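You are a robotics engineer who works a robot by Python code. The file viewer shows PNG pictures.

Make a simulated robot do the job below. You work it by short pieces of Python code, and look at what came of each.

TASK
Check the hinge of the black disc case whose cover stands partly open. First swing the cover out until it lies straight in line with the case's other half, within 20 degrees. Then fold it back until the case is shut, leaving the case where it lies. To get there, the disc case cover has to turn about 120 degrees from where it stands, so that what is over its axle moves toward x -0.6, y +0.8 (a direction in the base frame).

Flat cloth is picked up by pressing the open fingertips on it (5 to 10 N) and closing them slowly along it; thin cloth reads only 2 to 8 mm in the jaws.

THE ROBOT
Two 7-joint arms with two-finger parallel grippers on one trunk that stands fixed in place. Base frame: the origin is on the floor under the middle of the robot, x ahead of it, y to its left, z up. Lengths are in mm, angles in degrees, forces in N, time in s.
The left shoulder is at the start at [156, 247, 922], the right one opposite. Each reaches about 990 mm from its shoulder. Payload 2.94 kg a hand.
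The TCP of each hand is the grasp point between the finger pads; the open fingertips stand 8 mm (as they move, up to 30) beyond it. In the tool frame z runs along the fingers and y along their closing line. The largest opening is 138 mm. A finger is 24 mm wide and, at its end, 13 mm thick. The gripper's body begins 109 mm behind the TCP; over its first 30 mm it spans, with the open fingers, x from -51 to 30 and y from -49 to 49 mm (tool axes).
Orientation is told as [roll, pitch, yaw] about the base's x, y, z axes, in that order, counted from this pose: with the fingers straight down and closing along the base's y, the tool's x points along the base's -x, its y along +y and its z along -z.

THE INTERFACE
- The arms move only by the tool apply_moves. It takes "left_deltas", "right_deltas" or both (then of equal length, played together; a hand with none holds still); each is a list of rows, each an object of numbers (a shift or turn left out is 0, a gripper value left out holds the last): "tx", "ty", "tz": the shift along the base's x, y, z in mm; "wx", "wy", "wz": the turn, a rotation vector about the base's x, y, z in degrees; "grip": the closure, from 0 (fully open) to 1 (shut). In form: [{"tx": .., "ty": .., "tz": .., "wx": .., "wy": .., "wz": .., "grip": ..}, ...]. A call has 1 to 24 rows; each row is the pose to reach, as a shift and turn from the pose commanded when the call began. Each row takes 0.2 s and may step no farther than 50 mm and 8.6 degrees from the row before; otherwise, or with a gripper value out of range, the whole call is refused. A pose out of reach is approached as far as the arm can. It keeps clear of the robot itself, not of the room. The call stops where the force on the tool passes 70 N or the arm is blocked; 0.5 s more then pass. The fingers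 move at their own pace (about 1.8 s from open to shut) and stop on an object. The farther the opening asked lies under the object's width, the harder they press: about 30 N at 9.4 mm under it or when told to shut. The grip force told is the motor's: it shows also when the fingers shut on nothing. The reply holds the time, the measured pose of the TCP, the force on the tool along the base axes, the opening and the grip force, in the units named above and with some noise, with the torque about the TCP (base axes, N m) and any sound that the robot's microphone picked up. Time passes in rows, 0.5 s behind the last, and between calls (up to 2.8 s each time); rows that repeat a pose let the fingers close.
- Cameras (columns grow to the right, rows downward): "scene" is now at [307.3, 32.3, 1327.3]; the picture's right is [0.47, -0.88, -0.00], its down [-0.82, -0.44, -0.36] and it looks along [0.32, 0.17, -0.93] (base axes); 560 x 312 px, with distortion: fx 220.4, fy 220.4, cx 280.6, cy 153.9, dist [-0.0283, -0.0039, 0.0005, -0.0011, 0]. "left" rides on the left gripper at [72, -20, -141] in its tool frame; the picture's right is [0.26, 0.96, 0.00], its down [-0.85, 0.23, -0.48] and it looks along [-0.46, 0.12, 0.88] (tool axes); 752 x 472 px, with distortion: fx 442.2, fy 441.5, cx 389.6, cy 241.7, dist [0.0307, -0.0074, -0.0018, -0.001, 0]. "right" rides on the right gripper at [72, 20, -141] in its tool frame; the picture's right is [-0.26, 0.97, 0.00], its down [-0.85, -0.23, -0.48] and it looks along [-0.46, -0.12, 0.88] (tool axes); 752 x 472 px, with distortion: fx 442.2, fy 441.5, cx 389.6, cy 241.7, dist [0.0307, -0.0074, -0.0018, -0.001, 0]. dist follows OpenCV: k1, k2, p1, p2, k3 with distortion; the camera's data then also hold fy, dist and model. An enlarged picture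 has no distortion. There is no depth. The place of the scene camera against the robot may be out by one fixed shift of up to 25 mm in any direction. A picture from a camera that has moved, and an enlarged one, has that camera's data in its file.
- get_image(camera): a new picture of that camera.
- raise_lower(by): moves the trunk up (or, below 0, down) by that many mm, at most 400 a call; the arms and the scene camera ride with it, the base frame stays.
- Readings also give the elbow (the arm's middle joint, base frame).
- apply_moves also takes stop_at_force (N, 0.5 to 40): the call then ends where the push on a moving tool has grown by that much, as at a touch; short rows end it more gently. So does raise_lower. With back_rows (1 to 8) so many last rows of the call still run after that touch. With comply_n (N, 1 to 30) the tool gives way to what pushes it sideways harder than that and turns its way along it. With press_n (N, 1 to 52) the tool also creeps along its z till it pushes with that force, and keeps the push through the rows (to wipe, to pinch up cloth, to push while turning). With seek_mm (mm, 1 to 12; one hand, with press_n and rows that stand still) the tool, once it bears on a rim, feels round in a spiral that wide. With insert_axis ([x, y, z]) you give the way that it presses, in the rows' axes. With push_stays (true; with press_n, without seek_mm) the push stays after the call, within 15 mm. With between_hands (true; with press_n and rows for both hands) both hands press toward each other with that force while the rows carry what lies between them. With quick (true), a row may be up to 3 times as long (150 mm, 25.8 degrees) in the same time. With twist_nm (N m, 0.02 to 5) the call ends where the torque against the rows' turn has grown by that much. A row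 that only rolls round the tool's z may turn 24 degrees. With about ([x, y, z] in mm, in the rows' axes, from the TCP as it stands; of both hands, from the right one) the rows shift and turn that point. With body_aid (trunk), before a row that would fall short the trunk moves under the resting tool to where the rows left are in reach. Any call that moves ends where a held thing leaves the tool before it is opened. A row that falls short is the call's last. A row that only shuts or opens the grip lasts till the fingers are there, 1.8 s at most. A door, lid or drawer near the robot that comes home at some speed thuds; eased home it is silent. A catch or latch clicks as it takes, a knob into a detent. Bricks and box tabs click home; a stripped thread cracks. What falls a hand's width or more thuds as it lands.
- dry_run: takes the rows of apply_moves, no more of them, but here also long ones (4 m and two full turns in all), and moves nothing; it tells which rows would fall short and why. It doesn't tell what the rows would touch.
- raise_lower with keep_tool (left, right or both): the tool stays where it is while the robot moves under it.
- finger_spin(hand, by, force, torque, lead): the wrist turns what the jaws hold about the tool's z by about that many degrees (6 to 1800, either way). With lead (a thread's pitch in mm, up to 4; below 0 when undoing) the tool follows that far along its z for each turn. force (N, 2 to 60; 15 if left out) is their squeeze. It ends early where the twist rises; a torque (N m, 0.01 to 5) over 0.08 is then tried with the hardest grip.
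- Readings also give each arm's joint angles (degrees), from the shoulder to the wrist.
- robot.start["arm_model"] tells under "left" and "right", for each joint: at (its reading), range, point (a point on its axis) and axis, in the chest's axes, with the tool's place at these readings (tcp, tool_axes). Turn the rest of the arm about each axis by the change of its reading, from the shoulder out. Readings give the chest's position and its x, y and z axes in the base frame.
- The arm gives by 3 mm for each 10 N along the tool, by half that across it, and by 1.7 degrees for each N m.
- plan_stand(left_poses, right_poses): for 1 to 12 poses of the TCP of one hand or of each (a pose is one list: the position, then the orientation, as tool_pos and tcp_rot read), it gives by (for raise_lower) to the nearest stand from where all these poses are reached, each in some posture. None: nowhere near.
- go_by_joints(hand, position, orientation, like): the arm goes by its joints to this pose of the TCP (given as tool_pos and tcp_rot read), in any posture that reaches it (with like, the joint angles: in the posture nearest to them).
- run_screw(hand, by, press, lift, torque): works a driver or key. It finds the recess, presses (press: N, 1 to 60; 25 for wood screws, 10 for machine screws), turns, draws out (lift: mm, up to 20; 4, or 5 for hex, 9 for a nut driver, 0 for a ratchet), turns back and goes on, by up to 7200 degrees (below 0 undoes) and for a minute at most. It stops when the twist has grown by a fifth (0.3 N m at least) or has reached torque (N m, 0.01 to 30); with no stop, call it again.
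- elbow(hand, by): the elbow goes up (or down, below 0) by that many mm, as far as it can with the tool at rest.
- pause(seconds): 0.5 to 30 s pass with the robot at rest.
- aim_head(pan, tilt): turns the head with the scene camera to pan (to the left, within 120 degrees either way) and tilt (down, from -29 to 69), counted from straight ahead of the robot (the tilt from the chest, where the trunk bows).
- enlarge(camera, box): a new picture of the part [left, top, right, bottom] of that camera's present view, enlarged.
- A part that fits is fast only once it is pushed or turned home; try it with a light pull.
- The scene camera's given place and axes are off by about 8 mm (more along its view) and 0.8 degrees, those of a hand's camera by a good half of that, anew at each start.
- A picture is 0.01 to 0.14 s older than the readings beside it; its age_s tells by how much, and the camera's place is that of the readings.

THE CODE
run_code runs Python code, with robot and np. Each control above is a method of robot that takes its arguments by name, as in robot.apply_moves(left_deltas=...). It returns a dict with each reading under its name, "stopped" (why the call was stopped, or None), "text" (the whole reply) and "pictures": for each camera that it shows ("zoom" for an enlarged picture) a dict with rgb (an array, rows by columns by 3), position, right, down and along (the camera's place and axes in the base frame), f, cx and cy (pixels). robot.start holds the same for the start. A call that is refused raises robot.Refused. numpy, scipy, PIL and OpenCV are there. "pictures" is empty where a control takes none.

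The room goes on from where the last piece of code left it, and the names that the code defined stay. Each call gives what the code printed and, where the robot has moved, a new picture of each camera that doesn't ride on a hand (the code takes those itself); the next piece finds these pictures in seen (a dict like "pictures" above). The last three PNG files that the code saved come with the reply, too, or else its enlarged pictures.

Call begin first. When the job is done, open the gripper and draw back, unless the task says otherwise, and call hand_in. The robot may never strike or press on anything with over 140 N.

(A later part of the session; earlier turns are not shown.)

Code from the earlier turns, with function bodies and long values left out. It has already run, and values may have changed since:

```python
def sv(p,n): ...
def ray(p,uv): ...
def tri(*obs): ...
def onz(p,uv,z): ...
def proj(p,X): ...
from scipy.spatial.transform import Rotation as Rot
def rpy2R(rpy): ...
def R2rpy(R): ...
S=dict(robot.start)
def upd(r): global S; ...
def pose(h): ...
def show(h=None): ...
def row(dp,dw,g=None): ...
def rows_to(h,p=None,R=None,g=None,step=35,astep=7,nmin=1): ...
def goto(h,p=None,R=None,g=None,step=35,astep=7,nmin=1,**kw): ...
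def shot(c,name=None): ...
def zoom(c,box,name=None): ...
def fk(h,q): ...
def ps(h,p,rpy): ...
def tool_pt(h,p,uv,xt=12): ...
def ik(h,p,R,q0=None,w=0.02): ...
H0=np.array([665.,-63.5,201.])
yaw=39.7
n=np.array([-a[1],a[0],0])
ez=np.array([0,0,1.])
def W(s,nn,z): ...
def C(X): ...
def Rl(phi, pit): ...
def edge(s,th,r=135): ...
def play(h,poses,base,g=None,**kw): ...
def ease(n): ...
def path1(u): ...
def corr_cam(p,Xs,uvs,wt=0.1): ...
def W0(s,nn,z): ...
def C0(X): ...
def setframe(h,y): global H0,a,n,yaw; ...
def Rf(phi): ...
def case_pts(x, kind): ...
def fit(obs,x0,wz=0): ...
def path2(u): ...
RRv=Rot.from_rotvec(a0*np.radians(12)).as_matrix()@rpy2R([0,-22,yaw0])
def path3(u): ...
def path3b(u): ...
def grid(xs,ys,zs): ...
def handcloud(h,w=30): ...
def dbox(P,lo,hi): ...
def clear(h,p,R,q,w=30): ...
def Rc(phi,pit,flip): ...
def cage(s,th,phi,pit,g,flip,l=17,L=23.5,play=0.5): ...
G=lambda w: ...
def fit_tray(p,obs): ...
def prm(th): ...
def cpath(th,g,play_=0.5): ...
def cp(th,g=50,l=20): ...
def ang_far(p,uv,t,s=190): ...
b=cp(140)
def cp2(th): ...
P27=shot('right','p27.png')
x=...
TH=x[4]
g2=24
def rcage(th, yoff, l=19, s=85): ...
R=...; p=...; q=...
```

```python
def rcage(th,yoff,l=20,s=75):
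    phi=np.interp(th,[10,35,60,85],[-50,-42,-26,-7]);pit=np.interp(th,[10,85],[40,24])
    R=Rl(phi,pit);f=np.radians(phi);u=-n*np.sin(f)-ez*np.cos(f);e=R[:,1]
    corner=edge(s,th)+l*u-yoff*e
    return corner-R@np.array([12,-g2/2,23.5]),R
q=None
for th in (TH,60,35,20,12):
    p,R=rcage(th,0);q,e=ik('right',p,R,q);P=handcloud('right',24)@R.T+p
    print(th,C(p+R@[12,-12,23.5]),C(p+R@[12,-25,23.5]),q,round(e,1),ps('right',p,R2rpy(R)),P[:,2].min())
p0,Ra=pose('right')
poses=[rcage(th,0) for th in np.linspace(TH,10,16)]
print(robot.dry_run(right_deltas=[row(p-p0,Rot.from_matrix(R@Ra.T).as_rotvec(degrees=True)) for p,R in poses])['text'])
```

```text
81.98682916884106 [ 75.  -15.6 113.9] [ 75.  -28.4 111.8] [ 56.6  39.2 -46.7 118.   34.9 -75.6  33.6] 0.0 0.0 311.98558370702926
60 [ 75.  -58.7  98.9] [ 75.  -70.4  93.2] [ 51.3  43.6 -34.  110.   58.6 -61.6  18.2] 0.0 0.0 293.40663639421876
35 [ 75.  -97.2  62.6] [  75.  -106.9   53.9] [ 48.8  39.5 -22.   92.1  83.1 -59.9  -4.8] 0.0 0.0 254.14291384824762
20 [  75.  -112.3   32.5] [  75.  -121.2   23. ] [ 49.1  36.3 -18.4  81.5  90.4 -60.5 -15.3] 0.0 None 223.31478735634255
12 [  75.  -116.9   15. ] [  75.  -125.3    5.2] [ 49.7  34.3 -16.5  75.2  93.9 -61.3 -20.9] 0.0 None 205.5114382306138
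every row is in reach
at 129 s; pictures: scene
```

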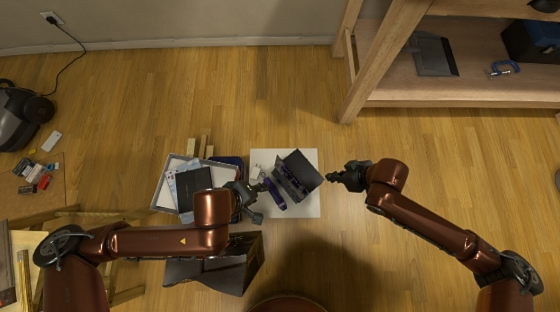

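```python
goto('left',W(170,170,210),Rc(20,0,0),step=25)
pc,Rc0=rcage(TH,10.5)
u=-n*np.sin(np.radians(-9))-ez*np.cos(np.radians(-9))
goto('right',W(40,-80,215),Rc0,g=G(24),step=20)
goto('right',pc-40*Rc0[:,2],Rc0,g=G(24),step=12);show()
P28=shot('right','p28.png')
for th in (80,82,84):print(th,proj(P28,[edge(0,th),edge(75,th),edge(190,th)]).ravel())
```

```text
left pos [702.3, 173.2, 411.4] rot [-19.9, -0.1, 38.0] F [-1.3, 0.1, -0.3] T [0.0, -0.01, -0.01] w 49.8 ff 0.0 q [59.5, 71.1, -49.5, 135.9, 50.4, -69.3, 115.2] elb [393.2, 551.1, 705.5]
right pos [734.0, -49.8, 376.9] rot [10.3, -24.3, 34.1] F [-0.1, -0.6, 0.2] T [-0.01, 0.03, 0.02] w 24.2 ff 0.0 q [56.7, 44.2, -44.3, 123.9, 39.1, -77.6, 34.6] elb [419.9, -437.7, 572.7]
stopped None
80 [311.9  32.1 374.4 191.2 420.1 307.8]
82 [326.2  27.8 384.5 188.6 427.2 306.2]
84 [340.5  23.2 394.6 185.7 434.2 304.5]
at 134 s; pictures: scene, p28.png
```

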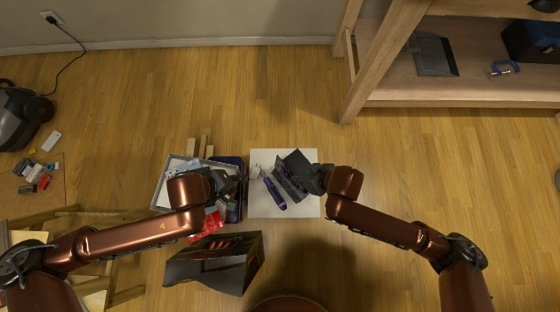

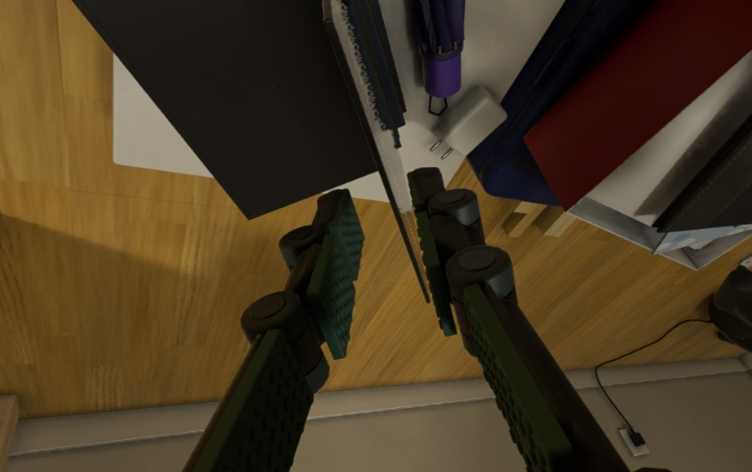

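```python
goto('right',pc,Rc0,step=6,stop_at_force=3);show('right')
P29=shot('right','p29.png')
def rp(th): return rcage(th,np.interp(th,[45,60],[0,10.5]))
play('right',[rp(TH+(45-TH)*u) for u in ease(24)],rp(TH),stop_at_force=5);show('right')
P30=shot('right','p30.png')
Z30=zoom('scene',[255,140,335,220],'z30.png')
```

```text
right pos [745.4, -31.1, 340.8] rot [10.1, -23.9, 33.6] F [0.3, -1.0, 1.2] T [-0.02, 0.01, 0.0] w 24.2 ff 0.0 q [57.1, 40.0, -46.9, 117.1, 35.8, -74.7, 33.5] elb [421.8, -415.9, 562.8]
stopped None
right pos [786.6, -92.6, 305.8] rot [40.5, -25.8, 17.7] F [-0.3, 0.8, 0.5] T [-0.03, -0.02, 0.01] w 24.2 ff 0.3 q [51.0, 45.4, -31.3, 100.5, 76.2, -54.5, 5.6] elb [387.5, -459.1, 566.7]
stopped None
at 142 s; pictures: scene, p29.png, p30.png, z30.png
```

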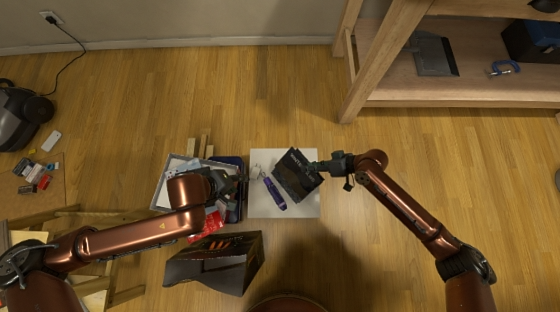

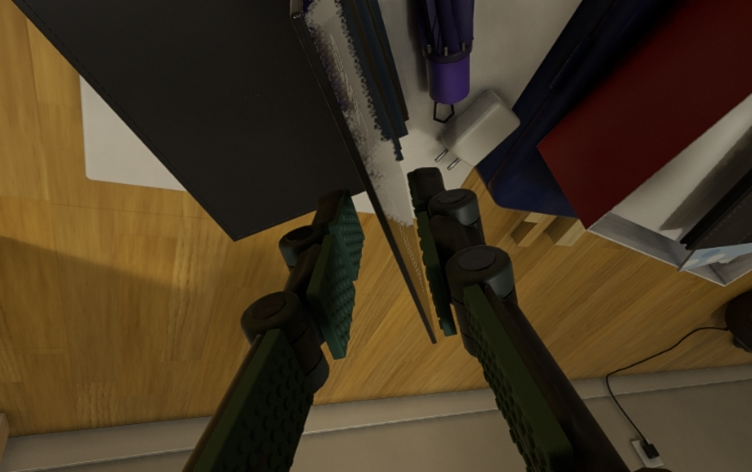

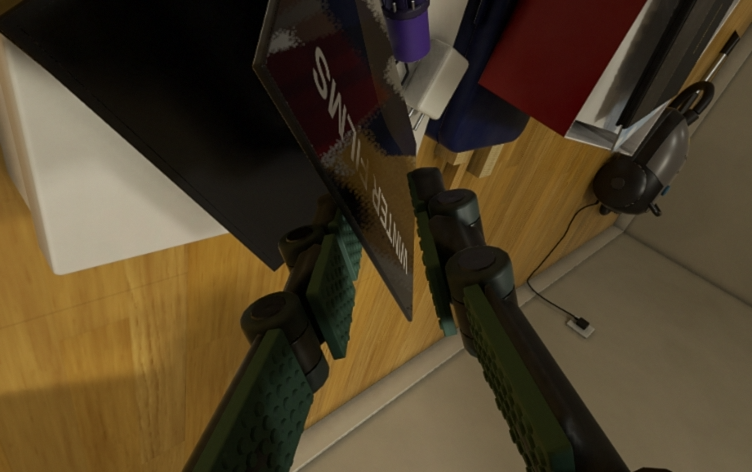

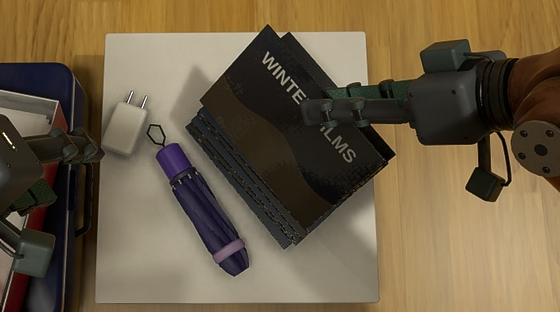

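```python
play('right',[rp(45+(14-45)*u) for u in ease(20)],rp(45),stop_at_force=4);show('right')
p,R=pose('right');print(C(p+R@[12,-12,23.5]),C(p+R@[12,-25,23.5]))
P31=shot('right','p31.png')
Z31=zoom('scene',[255,140,335,220],'z31.png')
L31=shot('left','l31.png')
print(proj(P31,[W(190,-135,0),W(100,-135,0),edge(190,14),edge(0,14)]))
```

```text
right pos [808.2, -122.5, 244.7] rot [55.8, -24.6, 6.6] F [0.3, -0.1, 0.0] T [-0.03, 0.02, 0.03] w 24.2 ff 0.2 q [51.2, 38.6, -23.2, 76.4, 98.9, -56.6, -20.3] elb [393.1, -426.0, 546.4]
stopped None
[  76.8 -116.    17.7] [  76.8 -124.6    7.9]
[[363.8 286.2]
 [312.2 233. ]
 [410.7 304.9]
 [271.  108. ]]
at 148 s; pictures: scene, p31.png, z31.png, l31.png
```

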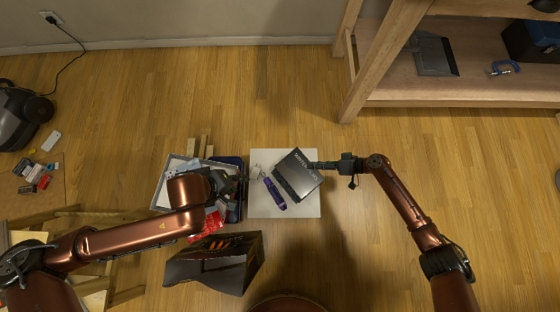

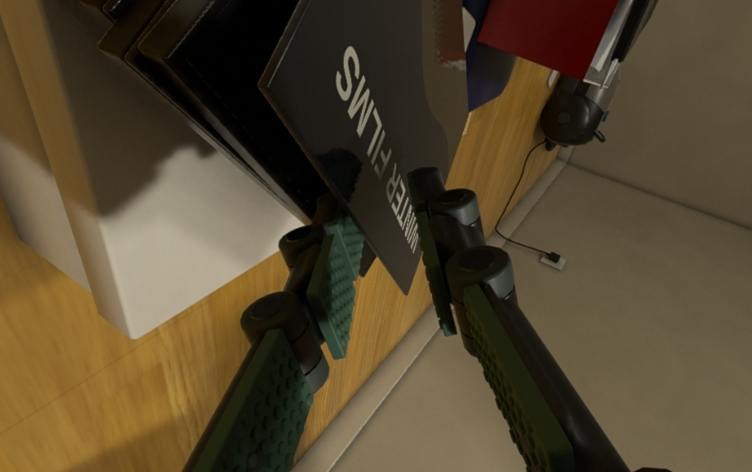

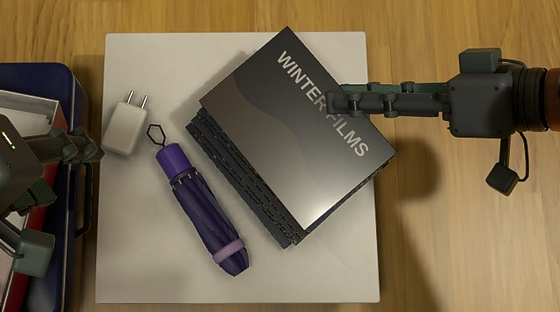

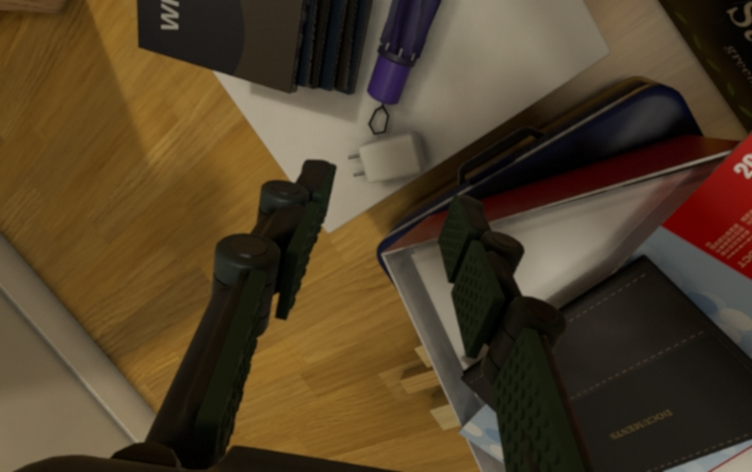

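```python
way=np.array([[0,0],[-10,-5],[-15,-9],[-20,-12],[-26,-12]])
us=np.linspace(0,4,25)[1:]
rs=[row(n*np.interp(u,range(5),way[:,0])+ez*np.interp(u,range(5),way[:,1]),[0,0,0]) for u in us]
r=upd(robot.apply_moves(right_deltas=rs,stop_at_force=3));show('right');print(r['text'][-250:])
p,R=pose('right');print(C(p+R@[12,-12,23.5]),C(p+R@[12,-25,23.5]))
P32=shot('right','p32.png')
Z32=zoom('scene',[255,140,335,220],'z32.png')
```

```text
right pos [816.9, -138.1, 235.5] rot [56.2, -24.3, 6.7] F [0.8, 0.1, -0.6] T [-0.01, 0.0, 0.0] w 24.2 ff 0.0 q [50.6, 28.0, -6.2, 70.6, 85.9, -70.2, -24.0] elb [393.8, -370.2, 518.4]
stopped None
ow a turn about the tool's z of: [220.0, -130.0]
trunk travel left (down, up): [0.0, 734.0]
chest position: [265.1, 0.1, 824.7]
chest axes: [[0.8202, 0.0, -0.5721], [0.0, 1.0, -0.0001], [0.5721, 0.0, 0.8202]]
head pan, tilt: [-0.1, 66.0]
heard: click
[  73.9 -133.4    8.6] [  74.  -141.9   -1.3]
at 153 s; pictures: scene, p32.png, z32.png
```

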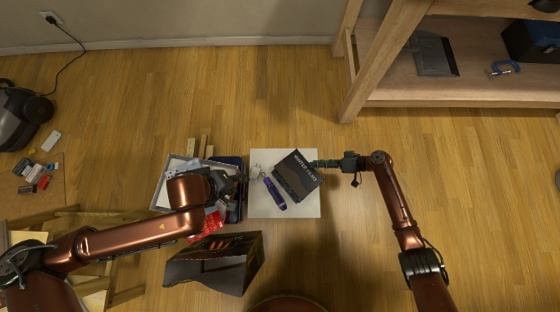

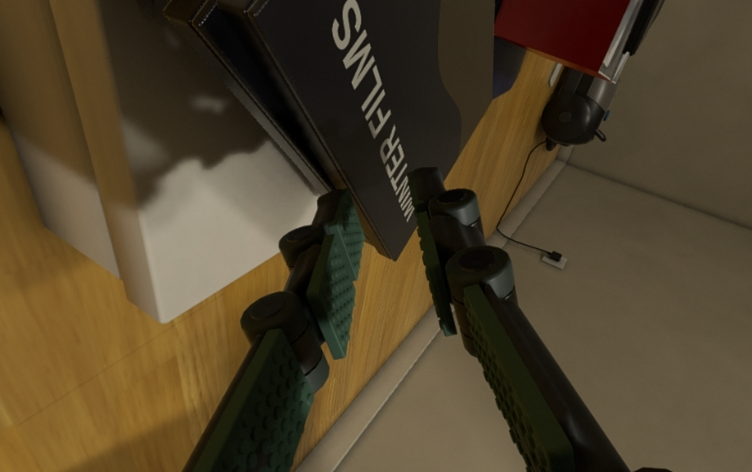

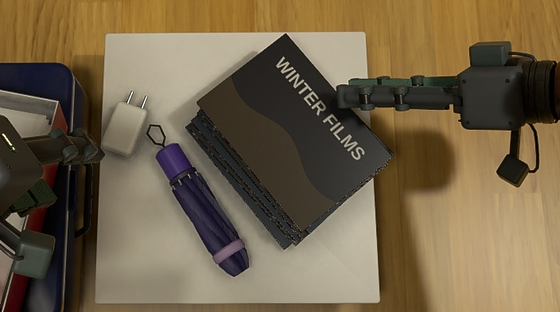

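```python
p,R=pose('right')
goto('right',p-R[:,2]*25+ez*8,None,step=6)
goto('right',W0(0,-190,70),Rl(-45,42),g=0,step=15);show('right')
P33=shot('right','p33.png')
c=proj(P33,[W0(0,-135,0),W0(190,-135,0),W0(0,0,0)]);print(c)
Q33=zoom('right',[c[0,0]-90,c[0,1]-90,c[0,0]+190,c[0,1]+130],'q33.png')
Z33=zoom('scene',[255,140,335,220],'z33.png')
```

```text
right pos [784.7, -210.9, 270.7] rot [52.9, -28.9, 5.7] F [0.9, 0.0, 0.6] T [0.0, 0.0, 0.01] w 137.9 ff 0.1 q [39.9, 34.7, -1.5, 85.6, 87.6, -69.2, -21.9] elb [328.8, -430.2, 512.5]
stopped None
[[ 331.7   50.1]
 [ 407.2  208.7]
 [ 501.5 -179. ]]
Traceback (most recent call last):
  File "code48", line 6, in <module>
    Q33=zoom('right',[c[0,0]-90,c[0,1]-90,c[0,0]+190,c[0,1]+130],'q33.png')
  File "code4", line 39, in zoom
    p=robot.enlarge(camera=c,box=[int(b) for b in box])['pictures']['zoom']
      ~~~~~~~~~~~~~^^^^^^^^^^^^^^^^^^^^^^^^^^^^^^^^^^^^
Refused: -39 is not a number from 0 to 472
at 157 s; pictures: scene, p33.png
```

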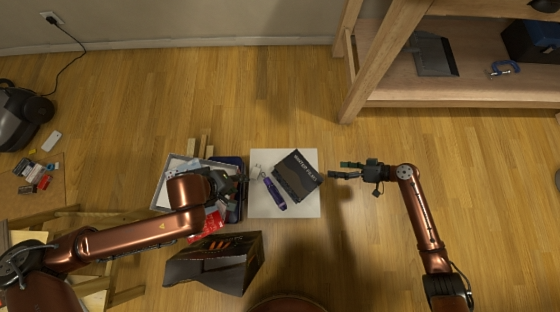

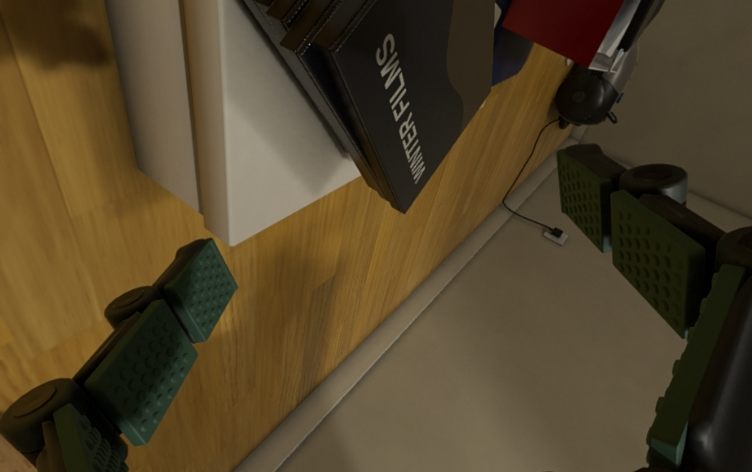

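```python
Q33=zoom('right',[260,0,420,110],'q33.png')
goto('right',[720,-230,400],rpy2R([15,-20,38]),step=25);show()
P34=shot('right','p34.png')
print(proj(P34,[W0(0,-135,3),W0(190,-135,3),W0(0,0,3),W0(190,0,3)]))
Z34=zoom('scene',[255,140,335,220],'z34.png')
```

```text
left pos [703.7, 171.4, 409.6] rot [-19.8, -0.1, 38.1] F [-0.5, -0.2, 0.6] T [-0.05, 0.06, 0.02] w 49.8 ff 0.1 q [59.6, 71.0, -49.3, 135.7, 50.7, -69.3, 114.9] elb [395.4, 553.3, 706.1]
right pos [724.4, -228.5, 398.9] rot [15.0, -19.9, 37.3] F [-0.7, -0.4, -0.3] T [-0.02, -0.03, -0.03] w 137.9 ff 0.1 q [39.9, 51.3, -11.0, 124.3, 63.8, -86.6, 6.2] elb [328.6, -507.7, 578.0]
stopped None
[[358.4 106.3]
 [403.  260. ]
 [519.1  44.9]
 [516.1 213.8]]
at 159 s; pictures: scene, q33.png, p34.png, z34.png
```

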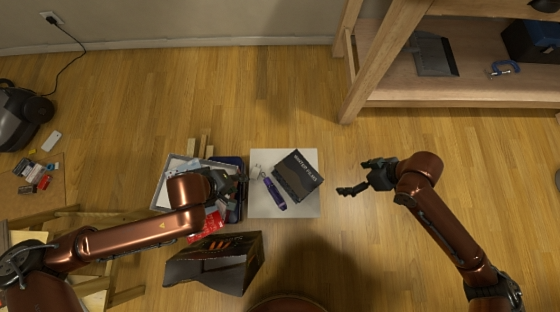

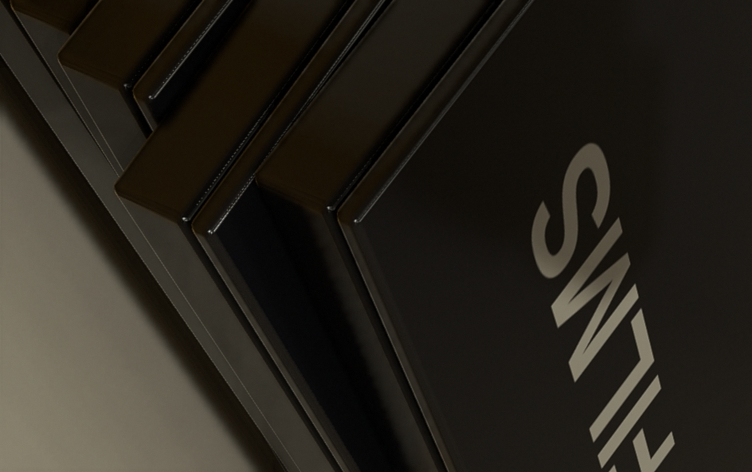

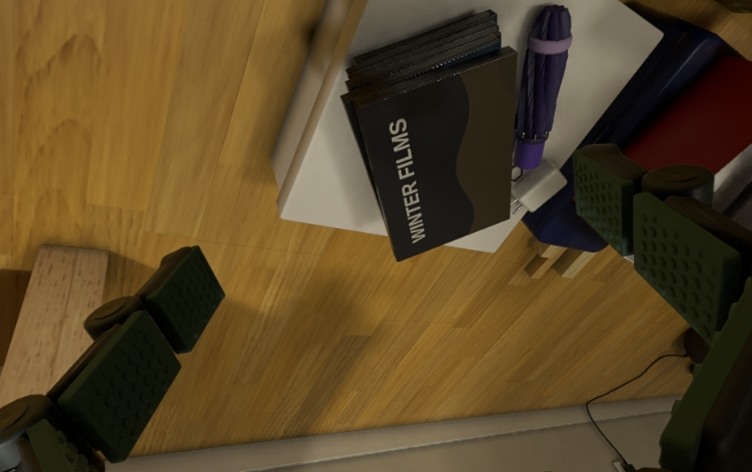

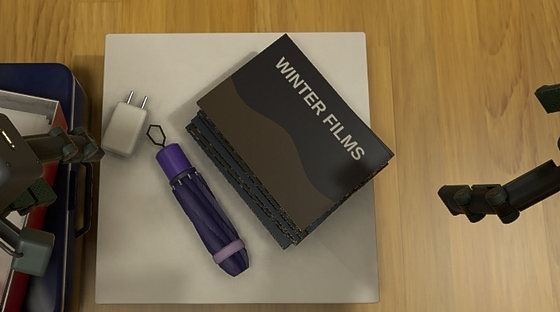

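```python
for uv in [(355,105),(397,262),(516,51),(509,219)]: print(C0(onz(P34,uv,204)))
goto('left',[720,230,470],None,g=0,step=20)
goto('right',[720,-280,460],None,g=0,step=20)
r=upd(robot.pause(seconds=2));show();print(r['text'][-120:])
Z35=zoom('scene',[150,120,350,305],'z35.png')
```

```text
[  -2.  -137.2    3. ]
[ 189.2 -141.9    3. ]
[ 4.  -2.5  3. ]
[193.7  -8.5   3. ]
left pos [719.3, 233.2, 473.1] rot [-19.7, 0.0, 38.1] F [0.3, -0.5, 0.5] T [0.0, 0.0, 0.0] w 138.1 ff 0.0 q [60.4, 84.3, -41.3, 137.2, 66.3, -64.6, 108.4] elb [366.9, 582.3, 784.5]
right pos [716.8, -283.0, 461.8] rot [14.8, -20.1, 37.5] F [-0.6, -0.5, -0.2] T [0.03, 0.03, 0.01] w 137.9 ff 0.0 q [37.0, 58.6, 0.1, 127.5, 74.9, -89.8, 4.9] elb [313.8, -545.1, 621.2]
stopped None
.4, -0.1, 824.7]
chest axes: [[0.822, 0.0, -0.5694], [0.0, 1.0, 0.0], [0.5694, 0.0, 0.822]]
head pan, tilt: [-0.1, 66.0]
at 165 s; pictures: scene, z35.png
```

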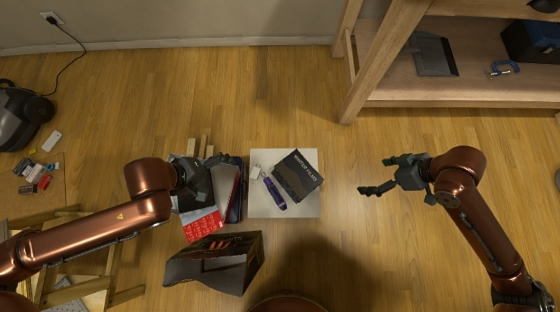

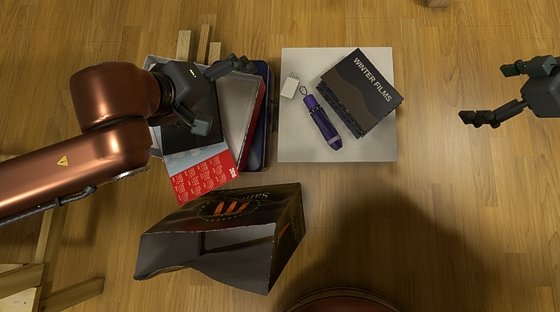

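Request:
hand_in()

```text
Handed in.
```

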